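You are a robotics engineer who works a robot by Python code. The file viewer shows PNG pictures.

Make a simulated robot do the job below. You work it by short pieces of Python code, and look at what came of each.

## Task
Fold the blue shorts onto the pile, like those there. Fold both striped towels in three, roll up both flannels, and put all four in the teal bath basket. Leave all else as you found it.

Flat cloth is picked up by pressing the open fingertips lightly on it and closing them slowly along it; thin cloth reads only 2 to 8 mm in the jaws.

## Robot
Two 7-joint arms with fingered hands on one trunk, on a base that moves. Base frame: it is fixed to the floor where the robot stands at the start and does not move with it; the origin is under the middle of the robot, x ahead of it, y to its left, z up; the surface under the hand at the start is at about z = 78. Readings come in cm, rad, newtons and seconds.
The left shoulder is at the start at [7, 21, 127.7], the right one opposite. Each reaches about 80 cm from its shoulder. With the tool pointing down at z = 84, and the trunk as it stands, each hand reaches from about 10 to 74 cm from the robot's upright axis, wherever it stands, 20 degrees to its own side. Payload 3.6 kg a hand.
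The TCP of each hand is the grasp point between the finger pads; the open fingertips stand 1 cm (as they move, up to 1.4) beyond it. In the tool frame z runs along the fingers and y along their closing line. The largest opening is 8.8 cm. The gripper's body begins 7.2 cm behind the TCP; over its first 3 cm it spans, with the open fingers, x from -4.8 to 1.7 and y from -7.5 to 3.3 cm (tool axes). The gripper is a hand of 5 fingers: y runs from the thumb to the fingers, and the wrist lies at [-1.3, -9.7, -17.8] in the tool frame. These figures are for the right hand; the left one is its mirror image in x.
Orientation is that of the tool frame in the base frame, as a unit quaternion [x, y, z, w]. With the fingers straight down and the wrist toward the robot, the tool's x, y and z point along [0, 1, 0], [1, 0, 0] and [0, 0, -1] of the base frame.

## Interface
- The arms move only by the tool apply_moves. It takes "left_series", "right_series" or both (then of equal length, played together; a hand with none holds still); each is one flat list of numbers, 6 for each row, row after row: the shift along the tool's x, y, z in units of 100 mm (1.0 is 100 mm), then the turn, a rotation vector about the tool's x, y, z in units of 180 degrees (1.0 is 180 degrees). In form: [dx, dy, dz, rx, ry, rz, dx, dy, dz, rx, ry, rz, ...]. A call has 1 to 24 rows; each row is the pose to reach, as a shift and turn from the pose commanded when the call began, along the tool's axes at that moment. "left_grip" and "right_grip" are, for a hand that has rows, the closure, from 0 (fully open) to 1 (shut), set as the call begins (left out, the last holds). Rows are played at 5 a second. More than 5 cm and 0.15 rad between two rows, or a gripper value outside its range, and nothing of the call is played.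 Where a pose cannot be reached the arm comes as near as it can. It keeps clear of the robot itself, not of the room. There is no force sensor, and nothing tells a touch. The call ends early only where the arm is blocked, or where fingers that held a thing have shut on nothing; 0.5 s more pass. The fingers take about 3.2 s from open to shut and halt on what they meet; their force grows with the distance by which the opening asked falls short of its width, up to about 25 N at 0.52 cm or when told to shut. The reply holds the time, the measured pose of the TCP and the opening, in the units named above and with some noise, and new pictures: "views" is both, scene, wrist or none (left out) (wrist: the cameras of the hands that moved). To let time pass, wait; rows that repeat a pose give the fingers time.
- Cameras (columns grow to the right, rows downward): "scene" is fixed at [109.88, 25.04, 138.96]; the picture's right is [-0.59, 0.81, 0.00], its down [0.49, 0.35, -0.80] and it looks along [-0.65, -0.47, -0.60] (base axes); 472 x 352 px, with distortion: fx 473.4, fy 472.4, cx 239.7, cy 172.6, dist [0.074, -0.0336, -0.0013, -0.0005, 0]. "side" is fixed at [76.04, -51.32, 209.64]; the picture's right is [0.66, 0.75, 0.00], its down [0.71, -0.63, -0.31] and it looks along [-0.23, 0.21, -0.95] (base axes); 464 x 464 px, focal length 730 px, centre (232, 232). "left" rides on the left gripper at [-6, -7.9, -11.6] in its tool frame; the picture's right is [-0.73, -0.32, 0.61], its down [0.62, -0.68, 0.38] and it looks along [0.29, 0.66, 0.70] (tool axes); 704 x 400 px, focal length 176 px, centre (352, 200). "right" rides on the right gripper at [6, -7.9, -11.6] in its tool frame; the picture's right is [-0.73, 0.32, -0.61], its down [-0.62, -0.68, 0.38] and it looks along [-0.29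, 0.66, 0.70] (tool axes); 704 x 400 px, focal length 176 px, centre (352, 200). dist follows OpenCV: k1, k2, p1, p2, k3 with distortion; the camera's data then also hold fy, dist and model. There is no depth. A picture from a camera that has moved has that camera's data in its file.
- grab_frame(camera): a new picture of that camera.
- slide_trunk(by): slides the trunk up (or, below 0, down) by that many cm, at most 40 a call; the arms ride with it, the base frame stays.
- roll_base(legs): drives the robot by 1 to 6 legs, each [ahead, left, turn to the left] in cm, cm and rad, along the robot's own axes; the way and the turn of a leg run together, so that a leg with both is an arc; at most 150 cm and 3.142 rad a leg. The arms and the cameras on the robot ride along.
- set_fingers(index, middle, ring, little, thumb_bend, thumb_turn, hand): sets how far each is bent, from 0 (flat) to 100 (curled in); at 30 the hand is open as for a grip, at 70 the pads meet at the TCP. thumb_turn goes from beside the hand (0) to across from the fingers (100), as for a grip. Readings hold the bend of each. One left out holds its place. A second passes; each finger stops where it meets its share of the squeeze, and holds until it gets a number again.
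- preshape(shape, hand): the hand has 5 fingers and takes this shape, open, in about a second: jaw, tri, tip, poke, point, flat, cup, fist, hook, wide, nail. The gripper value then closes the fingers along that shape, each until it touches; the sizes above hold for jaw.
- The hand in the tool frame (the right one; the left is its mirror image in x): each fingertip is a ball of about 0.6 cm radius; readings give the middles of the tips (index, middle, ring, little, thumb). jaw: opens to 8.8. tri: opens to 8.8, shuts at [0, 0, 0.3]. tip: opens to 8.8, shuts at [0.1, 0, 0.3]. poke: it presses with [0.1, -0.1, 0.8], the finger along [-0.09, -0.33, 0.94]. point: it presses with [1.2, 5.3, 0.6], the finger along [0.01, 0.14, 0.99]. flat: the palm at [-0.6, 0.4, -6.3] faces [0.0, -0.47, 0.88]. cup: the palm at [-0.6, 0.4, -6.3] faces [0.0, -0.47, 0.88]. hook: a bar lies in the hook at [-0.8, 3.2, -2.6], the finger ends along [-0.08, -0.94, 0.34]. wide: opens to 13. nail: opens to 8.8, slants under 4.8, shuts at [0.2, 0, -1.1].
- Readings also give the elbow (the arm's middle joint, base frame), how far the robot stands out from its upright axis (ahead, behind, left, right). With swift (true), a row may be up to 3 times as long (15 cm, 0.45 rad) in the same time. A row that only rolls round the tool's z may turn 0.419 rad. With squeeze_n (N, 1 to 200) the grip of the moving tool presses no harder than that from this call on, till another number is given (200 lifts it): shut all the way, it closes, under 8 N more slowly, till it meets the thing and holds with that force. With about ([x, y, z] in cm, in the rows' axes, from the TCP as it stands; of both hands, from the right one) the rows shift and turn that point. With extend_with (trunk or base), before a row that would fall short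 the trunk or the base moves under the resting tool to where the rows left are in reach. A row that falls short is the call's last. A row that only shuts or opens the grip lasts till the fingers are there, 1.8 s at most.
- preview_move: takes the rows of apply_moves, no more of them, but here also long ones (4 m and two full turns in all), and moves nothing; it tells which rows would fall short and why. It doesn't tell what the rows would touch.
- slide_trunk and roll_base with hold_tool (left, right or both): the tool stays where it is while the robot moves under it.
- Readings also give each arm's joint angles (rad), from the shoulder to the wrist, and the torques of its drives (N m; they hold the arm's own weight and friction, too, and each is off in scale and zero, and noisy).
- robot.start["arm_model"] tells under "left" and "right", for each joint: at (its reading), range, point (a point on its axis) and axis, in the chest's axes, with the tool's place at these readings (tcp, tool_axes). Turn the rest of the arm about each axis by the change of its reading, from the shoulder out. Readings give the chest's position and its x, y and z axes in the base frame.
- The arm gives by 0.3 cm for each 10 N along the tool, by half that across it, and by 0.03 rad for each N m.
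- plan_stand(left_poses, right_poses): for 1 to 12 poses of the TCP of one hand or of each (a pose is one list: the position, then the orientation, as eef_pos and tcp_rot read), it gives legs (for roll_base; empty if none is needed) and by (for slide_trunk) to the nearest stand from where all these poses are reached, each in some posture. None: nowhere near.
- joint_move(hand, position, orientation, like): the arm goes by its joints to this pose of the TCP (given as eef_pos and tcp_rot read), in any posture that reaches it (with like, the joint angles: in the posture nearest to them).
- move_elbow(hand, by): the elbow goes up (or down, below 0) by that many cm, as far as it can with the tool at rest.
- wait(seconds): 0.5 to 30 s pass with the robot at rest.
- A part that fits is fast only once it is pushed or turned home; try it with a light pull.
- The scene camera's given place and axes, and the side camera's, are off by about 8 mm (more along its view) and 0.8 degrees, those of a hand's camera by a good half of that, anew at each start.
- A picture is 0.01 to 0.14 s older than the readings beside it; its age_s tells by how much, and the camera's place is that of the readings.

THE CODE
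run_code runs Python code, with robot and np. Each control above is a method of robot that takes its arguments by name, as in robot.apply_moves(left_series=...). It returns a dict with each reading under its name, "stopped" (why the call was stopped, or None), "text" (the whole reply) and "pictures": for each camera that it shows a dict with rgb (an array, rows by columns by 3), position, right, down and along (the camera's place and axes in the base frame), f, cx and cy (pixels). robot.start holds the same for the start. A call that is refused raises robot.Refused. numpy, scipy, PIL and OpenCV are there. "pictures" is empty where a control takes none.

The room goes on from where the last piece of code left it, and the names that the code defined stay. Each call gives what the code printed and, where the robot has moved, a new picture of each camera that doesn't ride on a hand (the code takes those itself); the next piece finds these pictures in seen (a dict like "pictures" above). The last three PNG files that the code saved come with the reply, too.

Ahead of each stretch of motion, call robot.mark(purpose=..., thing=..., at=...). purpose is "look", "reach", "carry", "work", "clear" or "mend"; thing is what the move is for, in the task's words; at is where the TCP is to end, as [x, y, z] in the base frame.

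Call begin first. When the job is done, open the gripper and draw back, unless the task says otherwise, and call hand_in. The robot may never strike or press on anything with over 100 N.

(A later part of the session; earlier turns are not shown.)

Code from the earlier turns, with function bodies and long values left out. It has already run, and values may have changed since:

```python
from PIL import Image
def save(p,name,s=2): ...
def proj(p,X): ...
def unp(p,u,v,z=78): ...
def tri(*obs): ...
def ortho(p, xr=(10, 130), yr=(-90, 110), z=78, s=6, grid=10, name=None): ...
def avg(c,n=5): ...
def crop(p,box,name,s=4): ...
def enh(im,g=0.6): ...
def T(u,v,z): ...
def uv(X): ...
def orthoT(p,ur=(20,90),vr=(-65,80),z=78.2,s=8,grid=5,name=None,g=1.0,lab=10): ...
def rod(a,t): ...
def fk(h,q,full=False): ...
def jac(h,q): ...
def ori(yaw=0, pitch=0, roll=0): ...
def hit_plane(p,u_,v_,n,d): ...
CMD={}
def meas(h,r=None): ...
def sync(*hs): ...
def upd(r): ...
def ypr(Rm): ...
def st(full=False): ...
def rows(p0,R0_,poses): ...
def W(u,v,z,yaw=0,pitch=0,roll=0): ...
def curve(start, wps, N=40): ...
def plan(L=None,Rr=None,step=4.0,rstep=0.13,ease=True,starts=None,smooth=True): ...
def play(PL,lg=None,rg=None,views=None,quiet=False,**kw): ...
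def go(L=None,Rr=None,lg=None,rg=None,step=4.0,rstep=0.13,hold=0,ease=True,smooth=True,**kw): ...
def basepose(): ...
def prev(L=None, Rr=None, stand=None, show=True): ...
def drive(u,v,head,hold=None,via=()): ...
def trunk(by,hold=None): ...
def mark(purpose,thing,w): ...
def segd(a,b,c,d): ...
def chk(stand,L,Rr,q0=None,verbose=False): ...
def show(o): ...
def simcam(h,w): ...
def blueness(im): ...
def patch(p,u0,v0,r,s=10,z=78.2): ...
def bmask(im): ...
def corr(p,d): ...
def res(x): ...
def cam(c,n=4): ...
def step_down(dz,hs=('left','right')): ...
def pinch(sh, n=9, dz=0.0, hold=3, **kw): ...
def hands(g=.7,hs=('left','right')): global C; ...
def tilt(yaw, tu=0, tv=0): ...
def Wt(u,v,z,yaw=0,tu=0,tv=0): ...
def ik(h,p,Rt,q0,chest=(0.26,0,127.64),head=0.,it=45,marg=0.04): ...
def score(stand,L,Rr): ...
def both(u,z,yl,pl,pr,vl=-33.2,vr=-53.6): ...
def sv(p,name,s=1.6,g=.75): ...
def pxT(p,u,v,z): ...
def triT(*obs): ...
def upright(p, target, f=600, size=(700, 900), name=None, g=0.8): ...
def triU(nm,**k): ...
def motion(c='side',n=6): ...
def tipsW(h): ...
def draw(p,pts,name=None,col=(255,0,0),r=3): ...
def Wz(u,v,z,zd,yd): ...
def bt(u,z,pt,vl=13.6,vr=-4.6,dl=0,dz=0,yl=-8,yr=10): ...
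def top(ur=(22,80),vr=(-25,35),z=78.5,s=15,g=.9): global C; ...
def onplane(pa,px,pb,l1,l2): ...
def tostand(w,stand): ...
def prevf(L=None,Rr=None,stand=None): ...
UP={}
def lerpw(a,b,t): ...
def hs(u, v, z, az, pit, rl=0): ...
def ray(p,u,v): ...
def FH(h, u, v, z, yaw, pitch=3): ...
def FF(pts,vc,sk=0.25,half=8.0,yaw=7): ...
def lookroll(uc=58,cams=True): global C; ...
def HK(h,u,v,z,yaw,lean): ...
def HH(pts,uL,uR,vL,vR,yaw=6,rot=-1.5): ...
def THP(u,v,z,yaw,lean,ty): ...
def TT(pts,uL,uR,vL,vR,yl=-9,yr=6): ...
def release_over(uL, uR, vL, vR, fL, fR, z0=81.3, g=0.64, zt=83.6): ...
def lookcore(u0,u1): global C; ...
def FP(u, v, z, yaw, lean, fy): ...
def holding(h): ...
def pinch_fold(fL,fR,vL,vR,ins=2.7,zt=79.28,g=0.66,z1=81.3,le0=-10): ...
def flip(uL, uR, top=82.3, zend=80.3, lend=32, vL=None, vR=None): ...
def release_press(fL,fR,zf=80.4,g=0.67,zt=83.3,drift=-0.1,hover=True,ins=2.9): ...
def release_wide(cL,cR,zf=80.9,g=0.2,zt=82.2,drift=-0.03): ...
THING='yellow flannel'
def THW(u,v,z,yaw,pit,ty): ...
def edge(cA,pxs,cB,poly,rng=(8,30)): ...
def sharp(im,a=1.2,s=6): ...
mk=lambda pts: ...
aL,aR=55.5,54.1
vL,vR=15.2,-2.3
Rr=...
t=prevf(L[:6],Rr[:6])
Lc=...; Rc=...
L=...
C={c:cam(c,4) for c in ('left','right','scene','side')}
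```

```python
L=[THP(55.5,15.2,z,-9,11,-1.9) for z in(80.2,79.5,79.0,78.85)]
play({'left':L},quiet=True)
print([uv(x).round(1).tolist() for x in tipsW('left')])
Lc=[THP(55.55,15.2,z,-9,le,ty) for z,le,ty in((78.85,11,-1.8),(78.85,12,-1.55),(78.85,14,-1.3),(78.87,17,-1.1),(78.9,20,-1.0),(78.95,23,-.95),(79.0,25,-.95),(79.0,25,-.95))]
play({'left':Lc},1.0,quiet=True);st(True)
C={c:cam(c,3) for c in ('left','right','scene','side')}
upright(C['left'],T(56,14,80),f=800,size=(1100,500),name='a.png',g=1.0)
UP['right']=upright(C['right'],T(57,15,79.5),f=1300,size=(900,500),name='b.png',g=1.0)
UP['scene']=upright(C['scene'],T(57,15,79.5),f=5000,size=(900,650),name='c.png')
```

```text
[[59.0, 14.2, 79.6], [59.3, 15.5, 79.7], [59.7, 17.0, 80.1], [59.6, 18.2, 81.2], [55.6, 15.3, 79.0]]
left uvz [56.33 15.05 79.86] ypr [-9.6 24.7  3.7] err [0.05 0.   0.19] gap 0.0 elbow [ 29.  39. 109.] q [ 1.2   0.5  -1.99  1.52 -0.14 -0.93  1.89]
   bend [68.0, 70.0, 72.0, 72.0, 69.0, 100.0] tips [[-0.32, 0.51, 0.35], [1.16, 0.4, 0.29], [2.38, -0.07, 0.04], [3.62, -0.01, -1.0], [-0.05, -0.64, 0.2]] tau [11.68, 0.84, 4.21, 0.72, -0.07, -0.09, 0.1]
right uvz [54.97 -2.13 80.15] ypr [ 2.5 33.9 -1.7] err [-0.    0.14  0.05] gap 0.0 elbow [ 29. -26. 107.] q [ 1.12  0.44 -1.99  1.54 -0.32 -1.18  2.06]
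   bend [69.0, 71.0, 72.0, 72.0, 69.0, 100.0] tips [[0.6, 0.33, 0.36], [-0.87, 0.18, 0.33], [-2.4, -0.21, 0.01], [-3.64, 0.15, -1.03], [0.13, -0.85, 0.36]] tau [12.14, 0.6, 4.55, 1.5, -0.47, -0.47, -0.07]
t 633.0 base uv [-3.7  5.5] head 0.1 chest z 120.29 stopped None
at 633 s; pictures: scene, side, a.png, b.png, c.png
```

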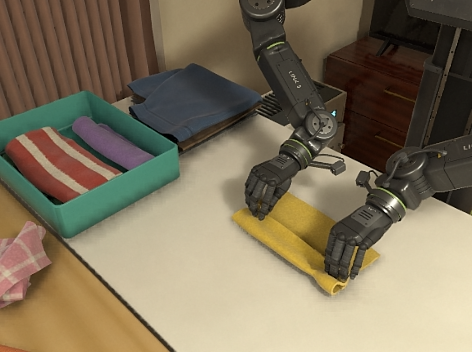

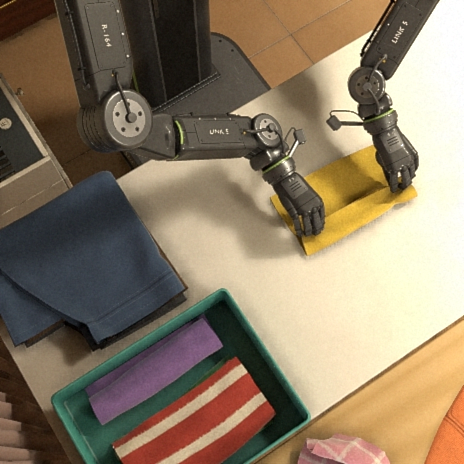

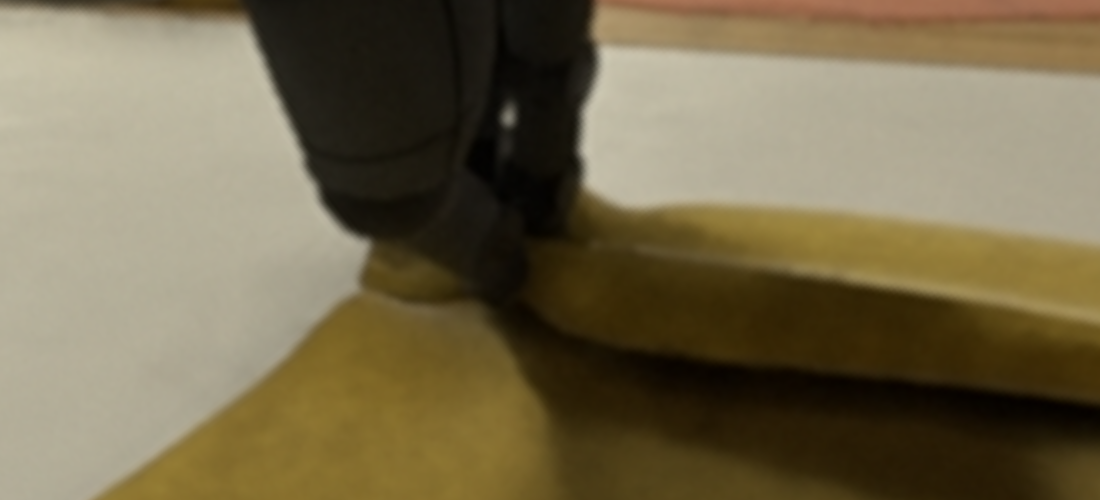

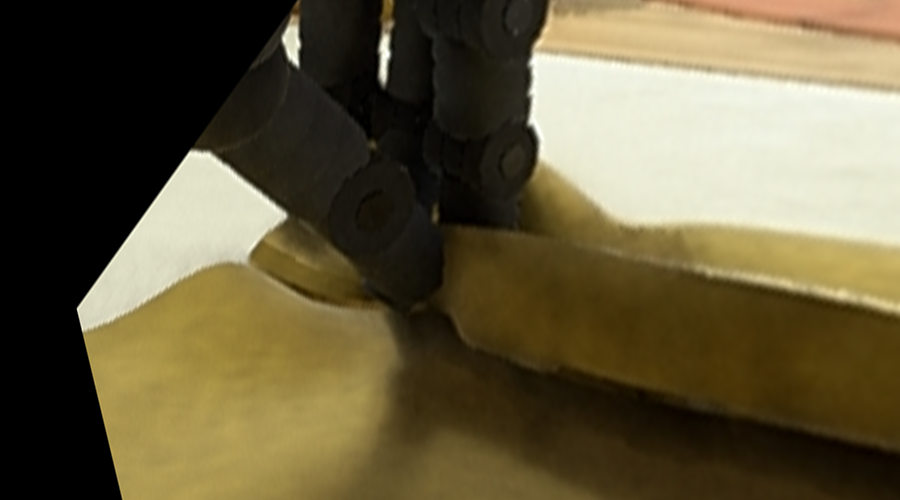

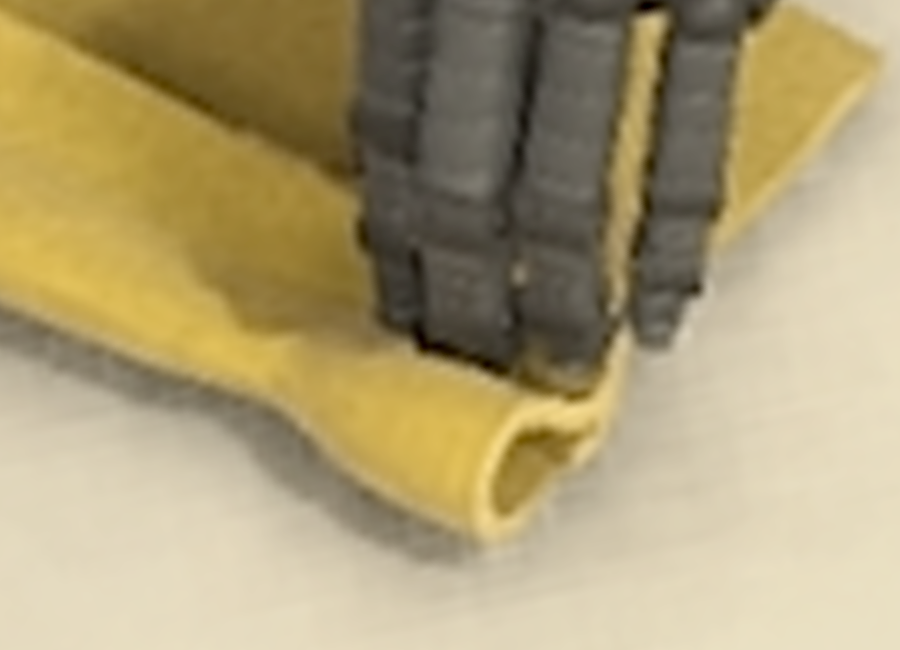

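```python
pts=[(57.3,82.3,36,.3),(60.2,83.2,45,.8),(61.5,82.5,48,1),(60.9,81.6,50,1),(59.3,81.1,49,1)]
Lw=[Wt(u,15.05-.55*k,z,-9,le) for u,z,le,k in pts];Rw=[Wt(u-(1.1 if i==0 else .6),-2.27-.75*k,z,2+4*k,le) for i,(u,z,le,k) in enumerate(pts)]
t=prevf(Lw,Rw);print(t)
if t=='ok':
    mark('work',THING,Lw[-1])
    go(Lw,Rw,step=0.95,rstep=0.08,quiet=True);st(True)
    lookroll(58)
```

```text
ok
left uvz [59.36 14.62 81.11] ypr [-13.4  48.5  10. ] err [0.06 0.12 0.01] gap 0.0 elbow [ 28.  36. 105.] q [ 1.04  0.4  -1.96  1.3  -0.69 -1.12  2.17]
   bend [67.0, 68.0, 72.0, 72.0, 71.0, 100.0] tips [[-0.64, 0.51, 0.4], [0.52, 0.51, 0.53], [2.38, -0.07, 0.04], [3.62, -0.01, -1.0], [-0.3, -0.49, 0.18]] tau [12.75, 0.85, 4.86, 0.84, -0.55, -0.74, 0.06]
right uvz [58.77 -2.89 81.13] ypr [ 9.  48.7 -7.1] err [0.07 0.13 0.03] gap 0.0 elbow [ 28. -24. 105.] q [ 1.06  0.39 -2.01  1.32 -0.64 -1.19  2.2 ]
   bend [69.0, 71.0, 72.0, 72.0, 69.0, 100.0] tips [[0.6, 0.33, 0.36], [-0.87, 0.18, 0.33], [-2.4, -0.21, 0.01], [-3.64, 0.15, -1.03], [0.19, -0.69, 0.26]] tau [12.95, 1.69, 4.35, 1.47, -0.43, -0.71, -0.12]
t 636.2 base uv [-3.7  5.5] head 0.1 chest z 120.31 stopped None
at 636 s; pictures: scene, side, a.png, b.png, c.png
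```

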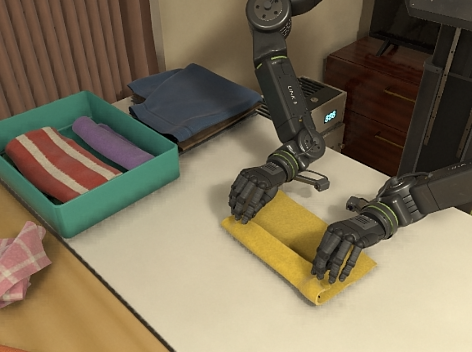

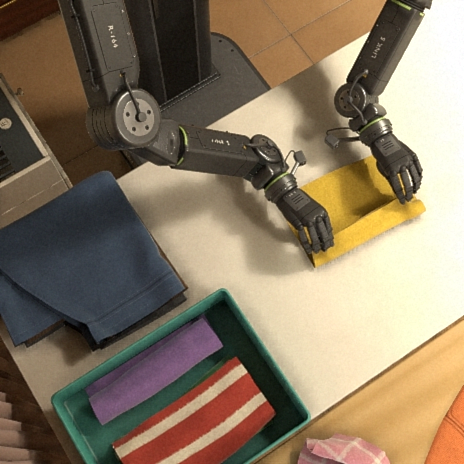

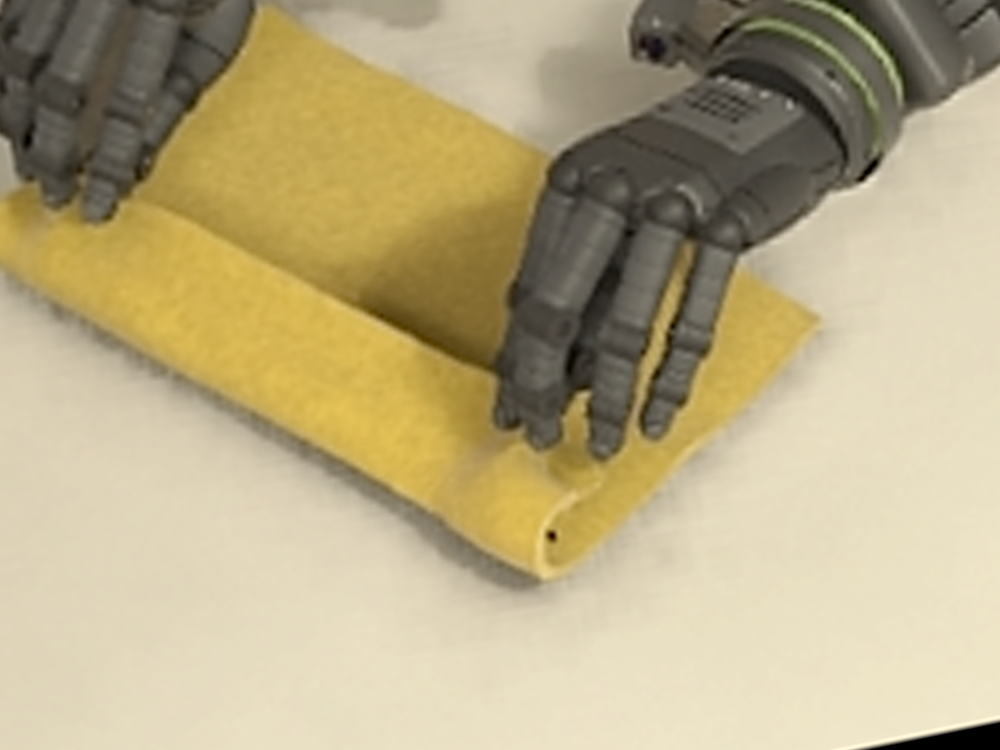

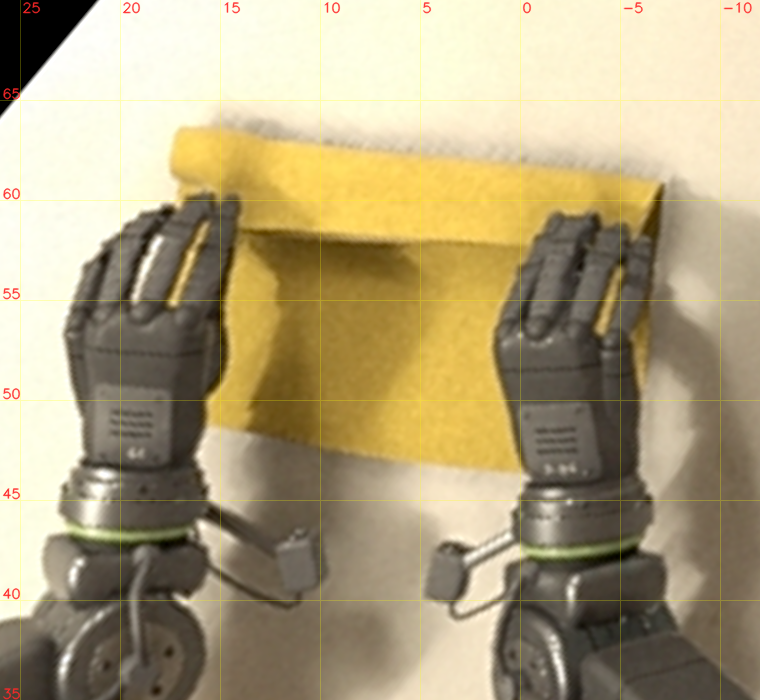

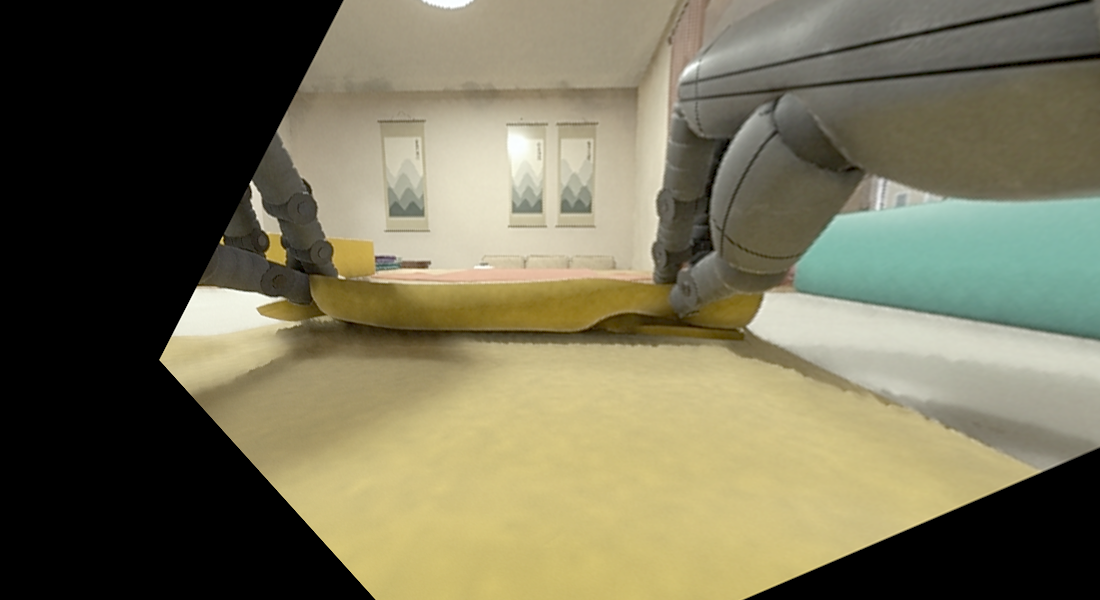

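```python
La=[Wt(58.5,14.5,81.35,-9,48)];Ra=[Wt(57.9,-3.0,81.35,6,48)]
Lb=[Wt(56.6,14.6,82.4,-9,43),Wt(54.0,14.8,83.6,-12,18),Wt(51.8,14.8,83.3,-15,0)]
Rb=[Wt(55.8,-3.0,82.4,6,43),Wt(52.5,-3.0,83.6,3,18),Wt(49.5,-3.0,83.3,1,0)]
t=prevf(La+Lb,Ra+Rb);print(t)
if t=='ok':
    mark('mend',THING,Lb[-1])
    Pa=plan(La,Ra,step=0.25,ease=False);Pb=plan(Lb,Rb,step=1.3,starts={'left':La[-1],'right':Ra[-1]})
    play({h:Pa[h]+Pb[h] for h in Pa},0.6,0.6)
    top((40,70),(-15,25),78.5,22)
    C={c:cam(c,3) for c in ('left','right','scene')}
    a=orthoT(C['left'],(42,61),(4,22),z=78.5,s=28,name=None,g=.9);b=orthoT(C['right'],(42,61),(-12,6),z=78.5,s=28,name=None,g=.9)
    Image.fromarray(np.hstack([a,b])).save('c.png')
```

```text
ok
left uvz [51.87 14.96 83.3 ] ypr [-15.2   0.2   0. ] err [0.07 0.16 0.  ] gap 3.44 elbow [ 30.  40. 117.] q [ 1.48  0.55 -2.08  1.66  0.65 -0.76  1.42]
right uvz [49.56 -2.84 83.36] ypr [ 1.   0.2 -0.2] err [0.06 0.16 0.06] gap 3.58 elbow [ 30. -29. 114.] q [ 1.37  0.55 -1.94  1.76  0.56 -1.08  1.62]
t 639.3 base uv [-3.7  5.5] head 0.1 chest z 120.34 stopped None
at 639 s; pictures: scene, side, a.png, b.png, c.png
```

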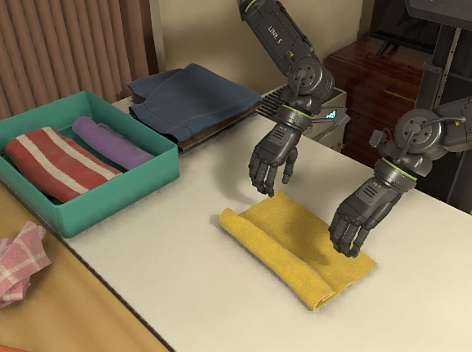

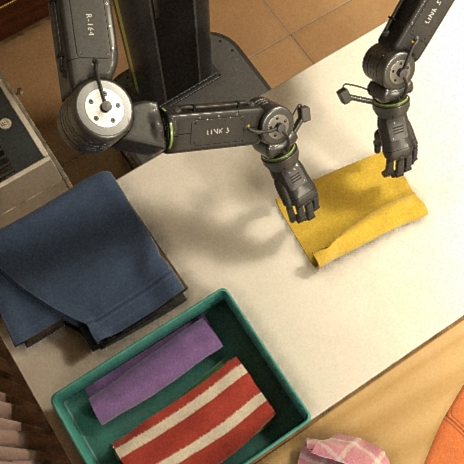

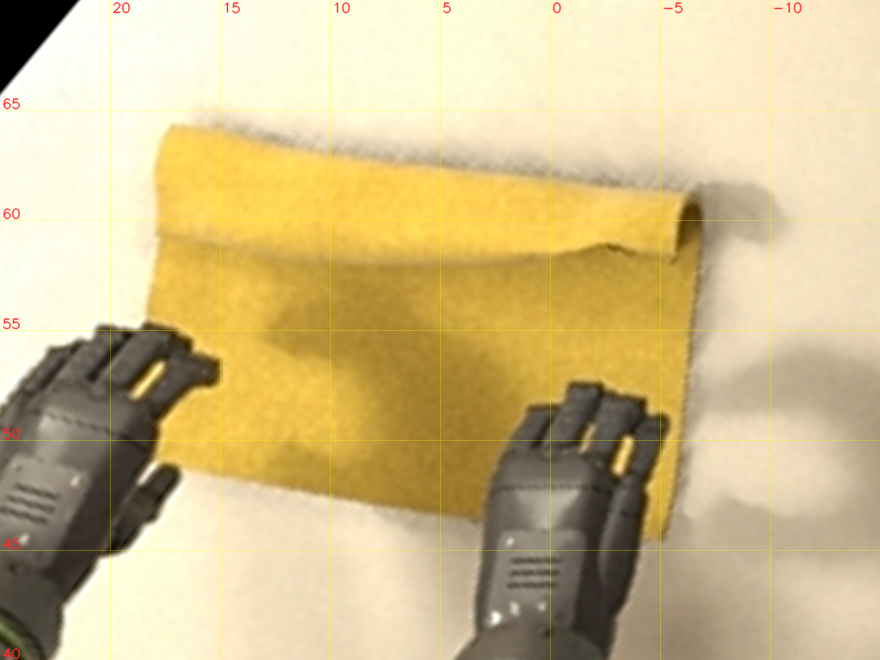

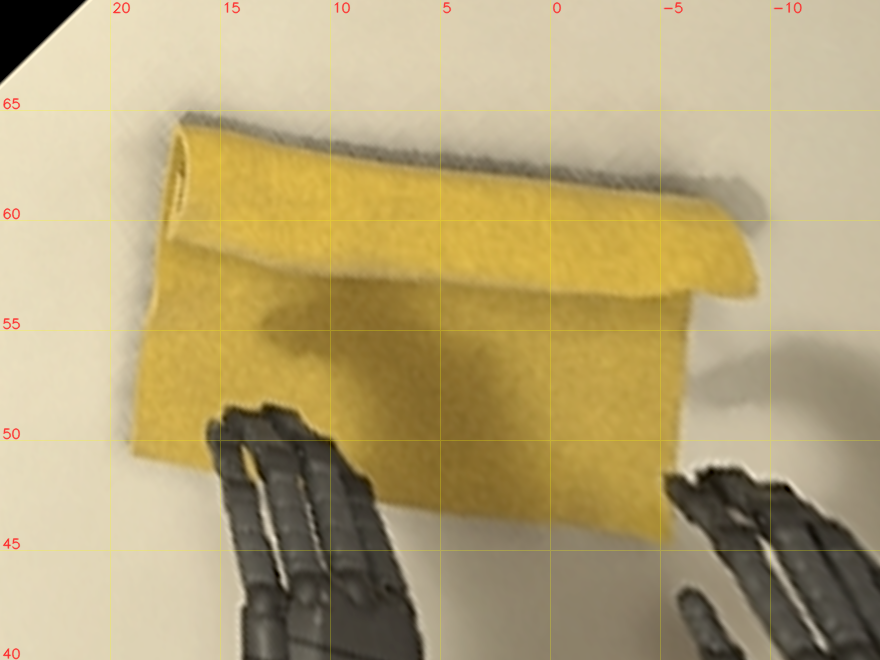

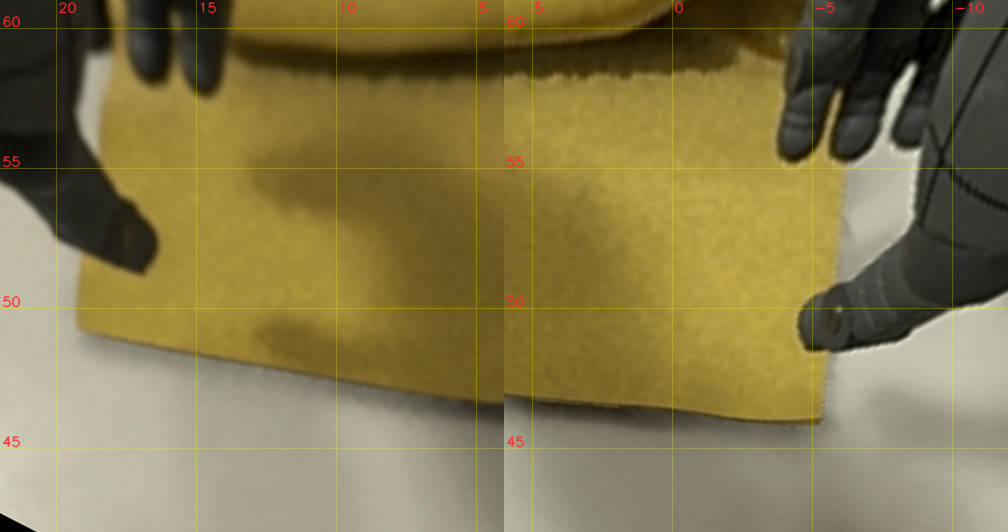

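```python
GL=Wt(51.85,15.25,78.95,-16,0);GR=Wt(49.4,-2.35,78.95,-2,0)
La=[Wt(51.85,15.2,81,-16,0),GL];Ra=[Wt(49.4,-2.45,81,-2,0),GR]
vl,vr=15.6,-2.4
Ll=[Wt(52.8,15.0,83,-15,2),Wt(48.5,15.3,92,-11,8),Wt(44.6,vl,100,-9,16),Wt(44.8,vl,102.3,-9,17)]
Rl=[Wt(50.7,-2.5,83,-1,2),Wt(47.7,-2.5,92,3,8),Wt(44.6,vr,100,6,16),Wt(44.8,vr,102.3,6,17)]
t=prevf(La+Ll,Ra+Rl);print(t)
if t=='ok':
    mark('reach',THING,GL)
    go(La,Ra,step=1.3,quiet=True)
    pinch({'left':1.5,'right':1.5},n=8,hold=2,quiet=True)
    st(True)
    hands()
    C['scene']=cam('scene',4)
    UP['scene']=upright(C['scene'],T(54,8,79.5),f=2400,size=(900,700),name='c.png')
```

```text
ok
left uvz [53.3  14.95 79.25] ypr [-16.2   0.1  -0.1] err [0.01 0.12 0.3 ] gap 0.0 elbow [ 31.  39. 114.] q [ 1.4   0.48 -2.1   1.49  0.63 -0.65  1.4 ]
   bend [70.0, 71.0, 72.0, 72.0, 69.0, 100.0] tips [[-0.47, 0.29, 0.25], [0.66, 0.27, 0.39], [2.29, -0.11, 0.1], [3.7, 0.01, -0.96], [0.01, -1.01, 0.21]] tau [10.98, -0.02, 3.48, -0.17, -0.06, 0.06, 0.13]
right uvz [50.88 -2.26 79.26] ypr [-1.9  0.2  0. ] err [-0.02  0.15  0.31] gap 0.0 elbow [ 30. -26. 111.] q [ 1.29  0.46 -1.95  1.59  0.53 -1.02  1.66]
   bend [71.0, 71.0, 72.0, 72.0, 69.0, 100.0] tips [[0.62, 0.33, 0.35], [-0.95, 0.12, 0.42], [-2.28, -0.06, -0.01], [-3.58, -0.03, -0.98], [-0.06, -0.9, 0.29]] tau [11.31, 0.85, 4.04, 0.78, -0.21, -0.01, -0.07]
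t 643.5 base uv [-3.7  5.5] head 0.1 chest z 120.36 stopped None
at 644 s; pictures: scene, side, a.png, b.png, c.png
```

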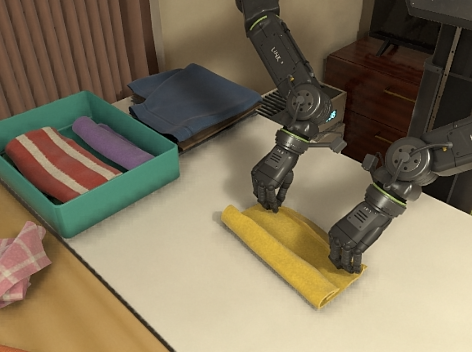

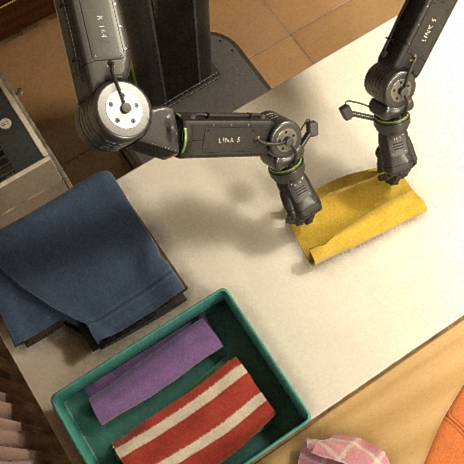

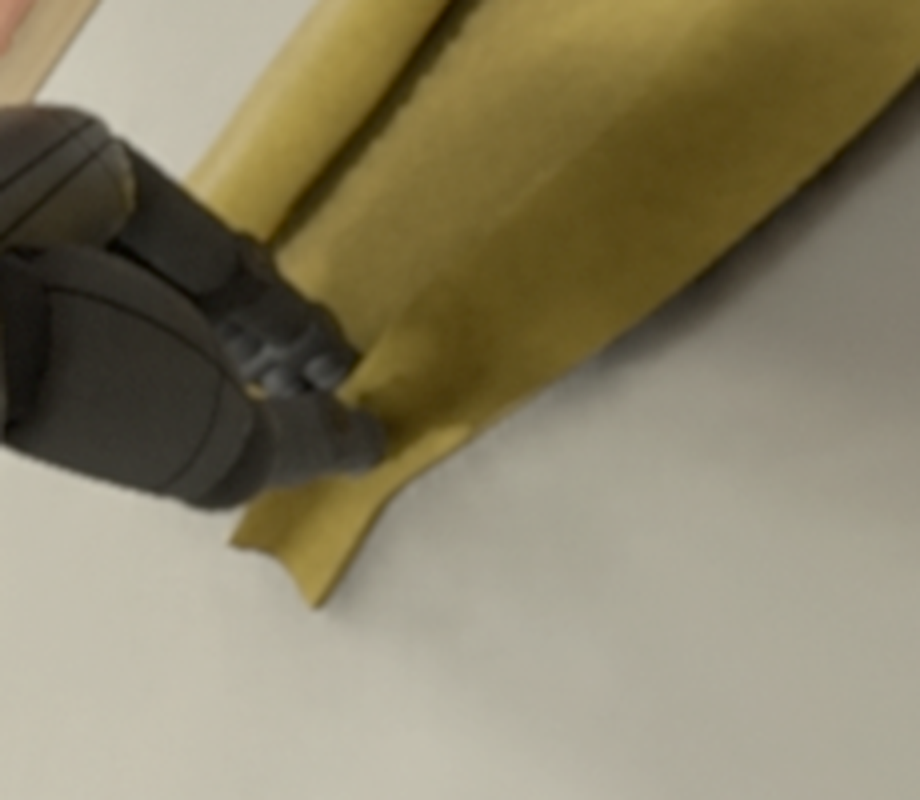

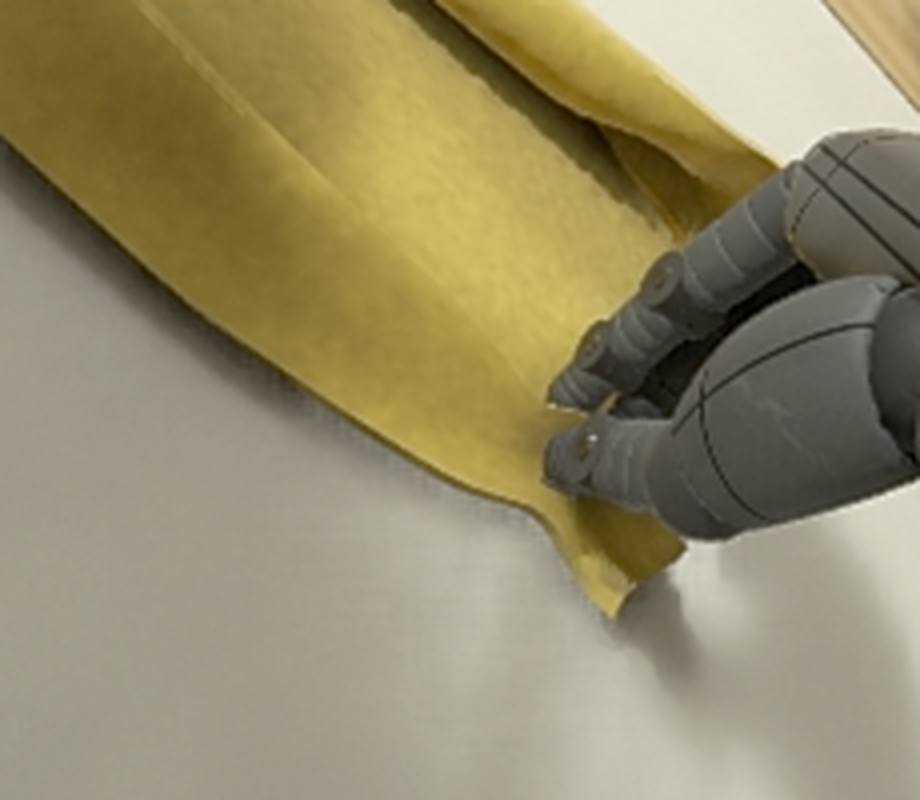

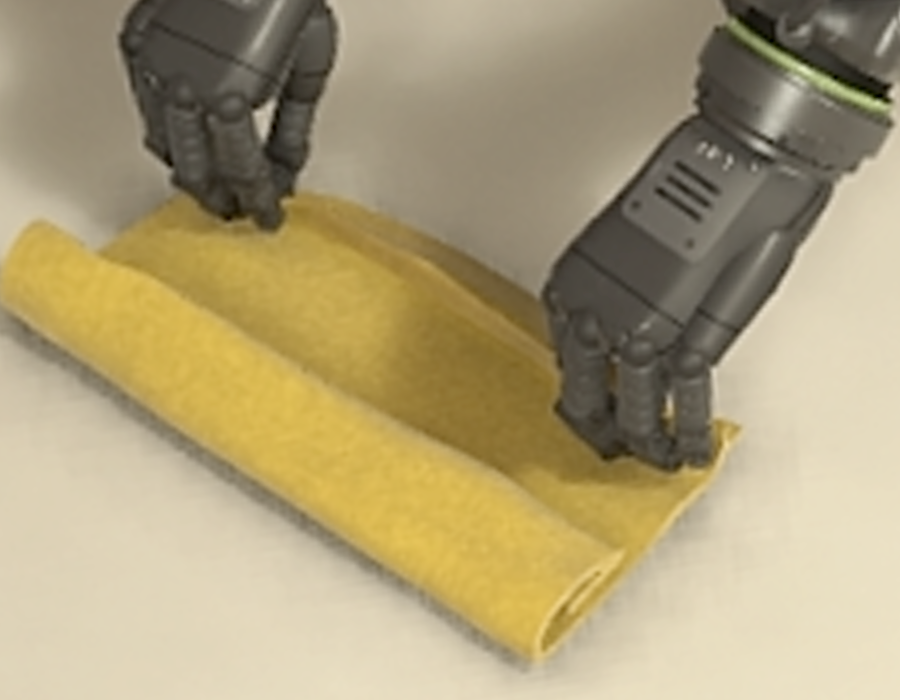

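```python
vl,vr=15.4,-2.35
Ll=[Wt(52.8,14.9,83,-15,2),Wt(48.5,15.2,92,-11,8),Wt(44.6,vl,100,-9,16),Wt(44.8,vl,102.0,-9,17)]
Rl=[Wt(50.7,-2.4,83,-1,2),Wt(47.7,-2.4,92,3,8),Wt(44.6,vr,100,6,16),Wt(44.8,vr,102.0,6,17)]
mark('work',THING,Ll[-1])
go(Ll,Rl,step=2.4)
C={c:cam(c,1) for c in ('scene','side')}
UP['scene']=upright(C['scene'],T(46,7,90),f=1700,size=(900,800),name='a.png')
```

```text
left uvz [ 44.87  15.54 101.99] ypr [-9.5 16.5  2.6] err [ 0.07  0.14 -0.01] gap 0.0 elbow [ 27.  46. 124.] q [ 1.78  0.77 -1.94  2.33  0.55 -1.29  1.65]
right uvz [ 44.88  -2.15 102.07] ypr [ 6.1 16.5 -1.8] err [0.08 0.2  0.07] gap 0.0 elbow [ 28. -32. 127.] q [ 1.89  0.64 -2.05  2.31  0.59 -1.32  1.82]
t 646.5 base uv [-3.7  5.5] head 0.1 chest z 120.27 stopped None
at 647 s; pictures: scene, side, a.png
```

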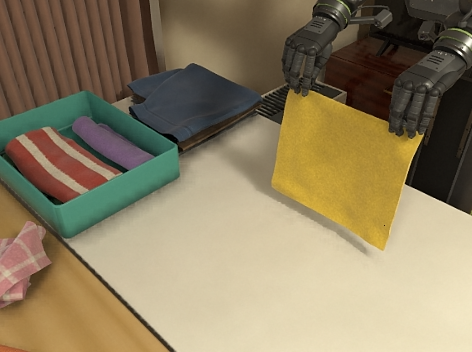

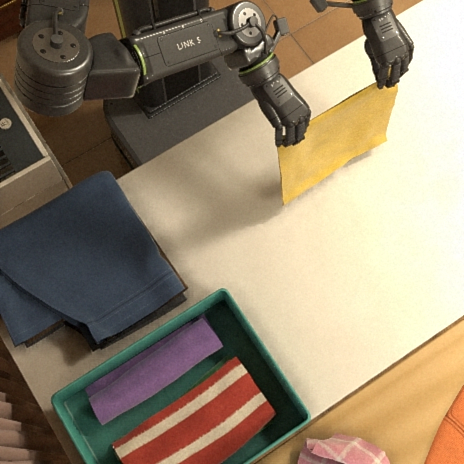

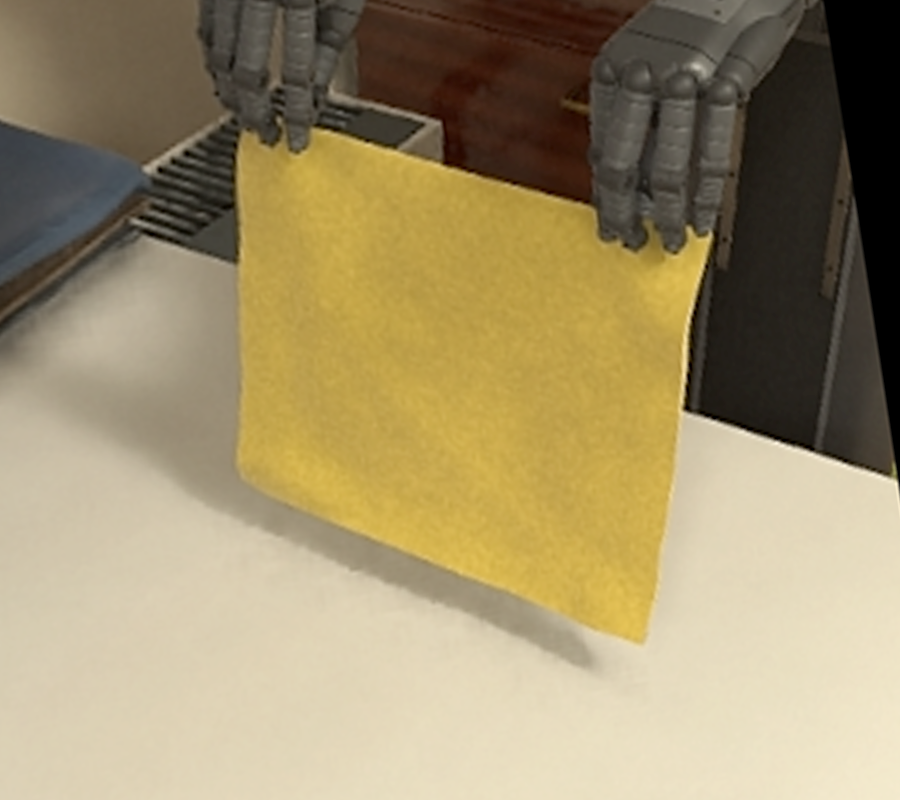

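```python
pts=[(46.8,99.8,17),(50.3,95.6,18),(56,89.5,20),(60.3,85,24)]
Ll=[Wt(u,vl,z,-9,le) for u,z,le in pts];Rl=[Wt(u,vr,z,6,le) for u,z,le in pts]
t=prevf(Ll,Rl);print(t)
if t=='ok':
    mark('work',THING,Ll[-1])
    go(Ll,Rl,step=2.5)
    top((35,72),(-15,30),78.5,20)
    C['scene']=cam('scene',3)
    UP['scene']=upright(C['scene'],T(54,8,81),f=1900,size=(900,700),name='b.png')
    C['right']=cam('right',2)
    UP['right']=upright(C['right'],T(58,7,82),f=400,size=(900,700),name='c.png',g=.8)
```

```text
ok
left uvz [60.35 15.52 85.02] ypr [-9.9 23.6  3.8] err [0.05 0.12 0.02] gap 0.0 elbow [ 30.  39. 113.] q [ 1.36  0.49 -2.01  1.5   0.05 -0.84  1.8 ]
right uvz [60.35 -2.22 85.01] ypr [ 6.5 23.7 -2.7] err [0.05 0.13 0.01] gap 0.0 elbow [ 32. -25. 115.] q [ 1.43  0.4  -2.12  1.48  0.11 -0.91  1.93]
t 652.8 base uv [-3.7  5.5] head 0.1 chest z 120.25 stopped None
at 653 s; pictures: scene, side, a.png, b.png, c.png
```

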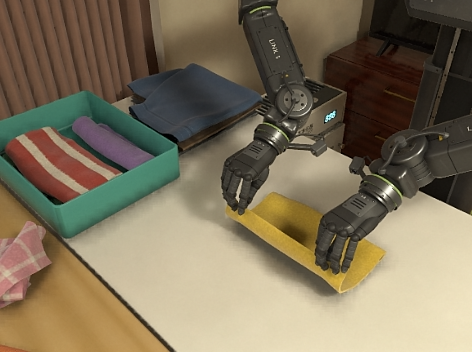

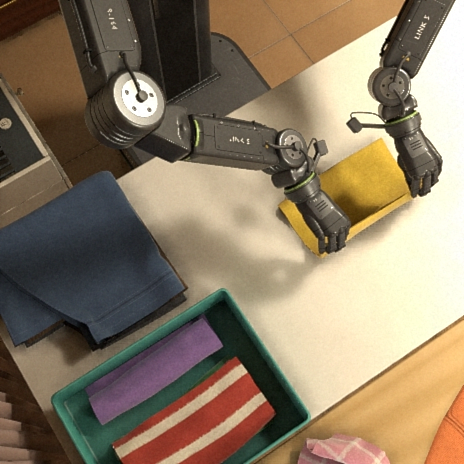

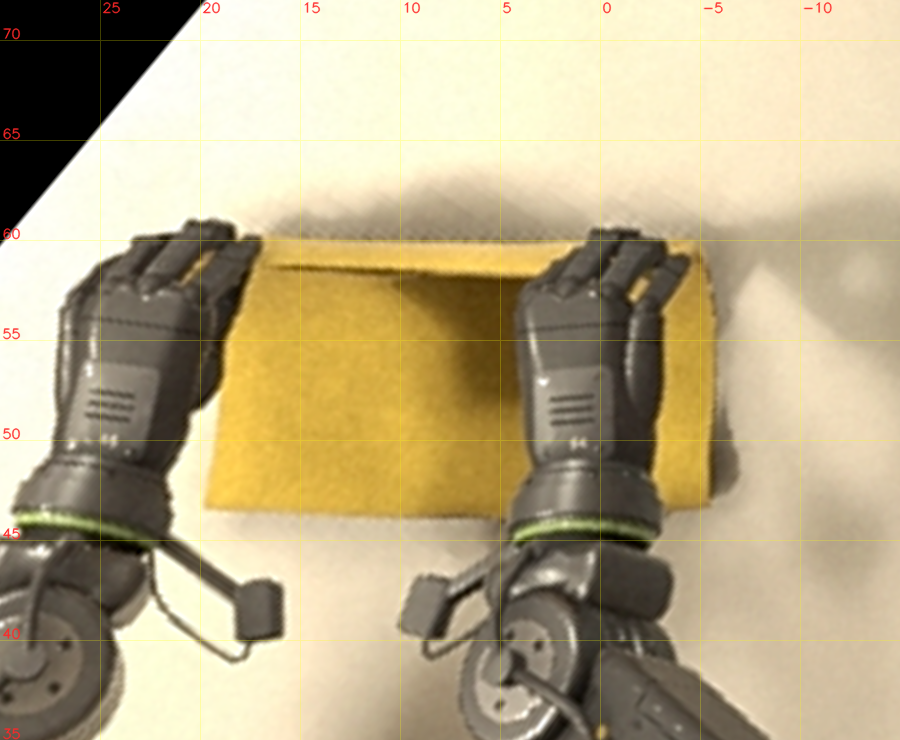

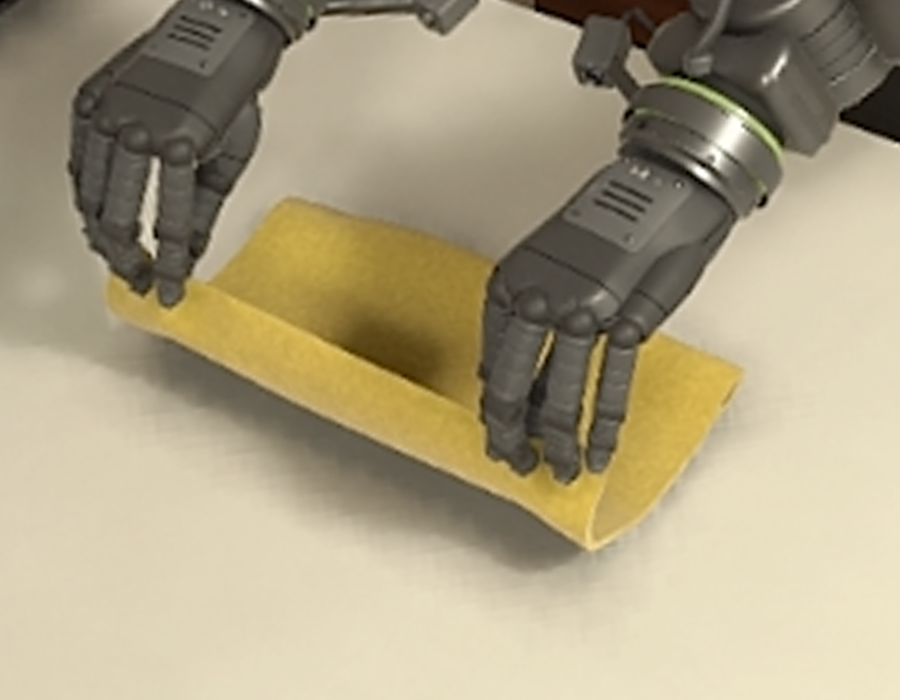

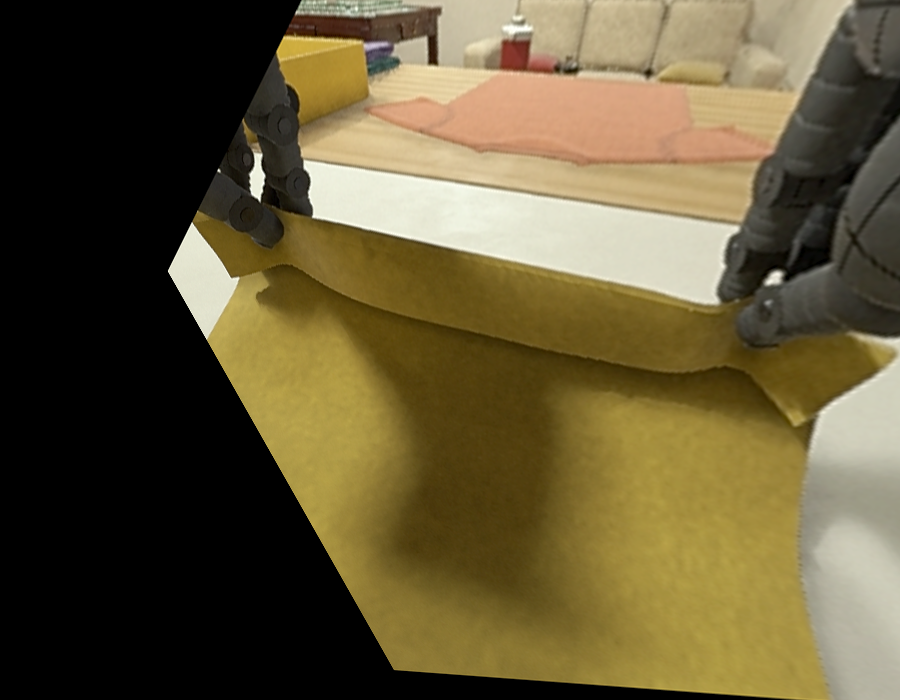

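```python
C={c:cam(c,8) for c in ('scene','side','right')}
upright(C['scene'],T(48,19,79),f=8000,size=(800,600),name='a.png',g=1.1)
orthoT(C['side'],(42,54),(-10,0),z=79,s=60,name='b.png',g=1.0,grid=0)
upright(C['right'],T(47,12,79),f=400,size=(900,600),name='c.png',g=.9);
```

```text
at 653 s; pictures: a.png, b.png, c.png
```

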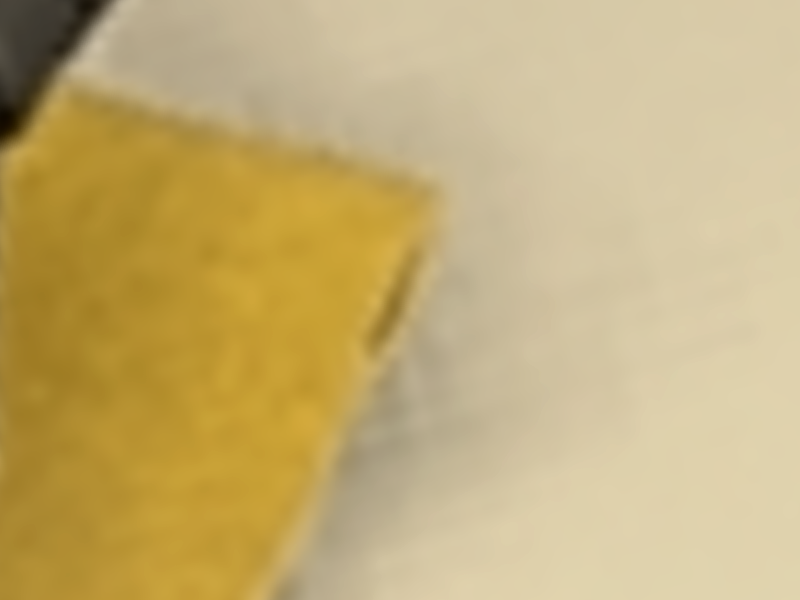

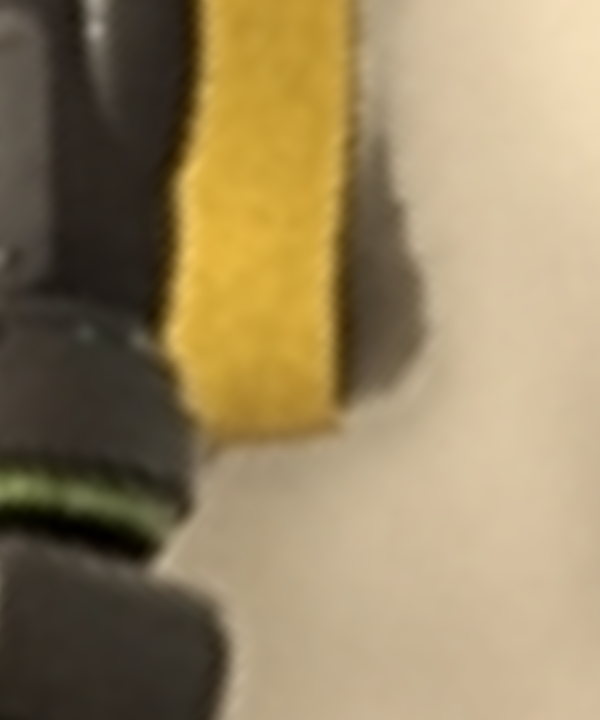

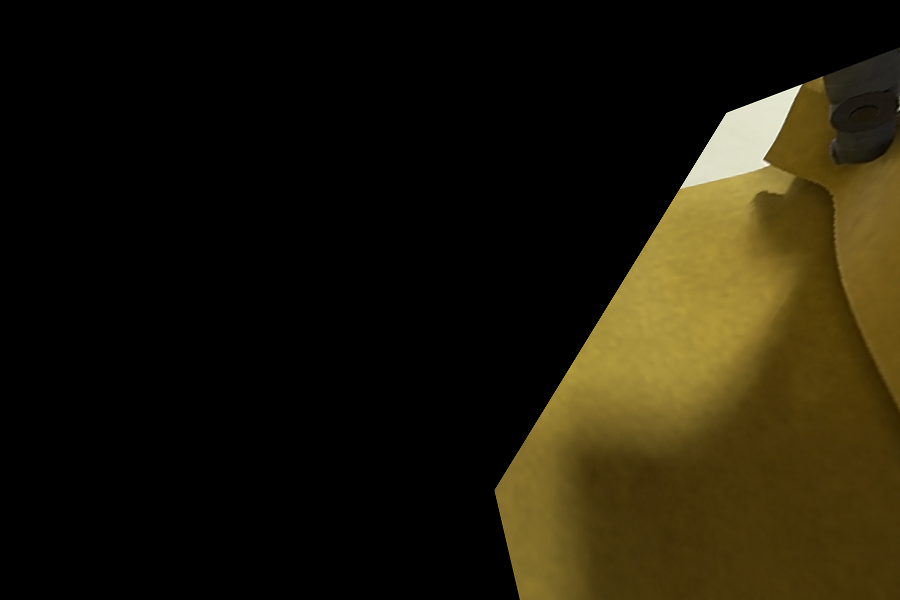

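```python
Ll=[Wt(64.0,vl+.3,85.6,-9,28)];Rl=[Wt(64.0,vr+.3,85.6,6,28)]
mark('mend',THING,Ll[-1])
go(Ll,Rl,step=1.0)
top((38,72),(-12,26),78.5,22)
C['scene']=cam('scene',4)
UP['scene']=upright(C['scene'],T(54,8,81),f=2100,size=(900,700),name='b.png')
sd=(-3.7,5.5,0.1,120.3)
for uu in(62.5,63.5,64.5): print(uu,chk(sd,[THP(uu,15.6,83,-9,-4,-2.2),THP(uu,15.6,79.28,-9,-12,-1)],[THP(uu,-2.4,83,6,-4,-2.2),THP(uu,-2.4,79.28,6,-12,-1)])[-1])
```

```text
left uvz [64.06 15.8  85.53] ypr [-10.4  27.6   4.8] err [ 0.06  0.1  -0.07] gap 0.0 elbow [ 31.  38. 112.] q [ 1.32  0.44 -1.97  1.34 -0.03 -0.77  1.82]
right uvz [64.08 -1.97 85.66] ypr [ 6.7 27.6 -3.1] err [0.08 0.08 0.06] gap 0.0 elbow [ 32. -23. 114.] q [ 1.4   0.34 -2.11  1.32  0.05 -0.83  1.96]
t 654.3 base uv [-3.7  5.5] head 0.1 chest z 120.31 stopped None
62.5 {'left': (np.float64(0.0), 60, 4, np.float64(0.39)), 'right': (np.float64(0.1), 60, 4, np.float64(0.32)), 'd': 18}
63.5 {'left': (np.float64(0.7), 60, 4, np.float64(0.32)), 'right': (np.float64(0.9), 60, 4, np.float64(0.32)), 'd': 18}
64.5 {'left': (np.float64(1.5), 60, 4, np.float64(0.32)), 'right': (np.float64(1.7), 60, 4, np.float64(0.32)), 'd': 18}
at 654 s; pictures: scene, side, a.png, b.png
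```

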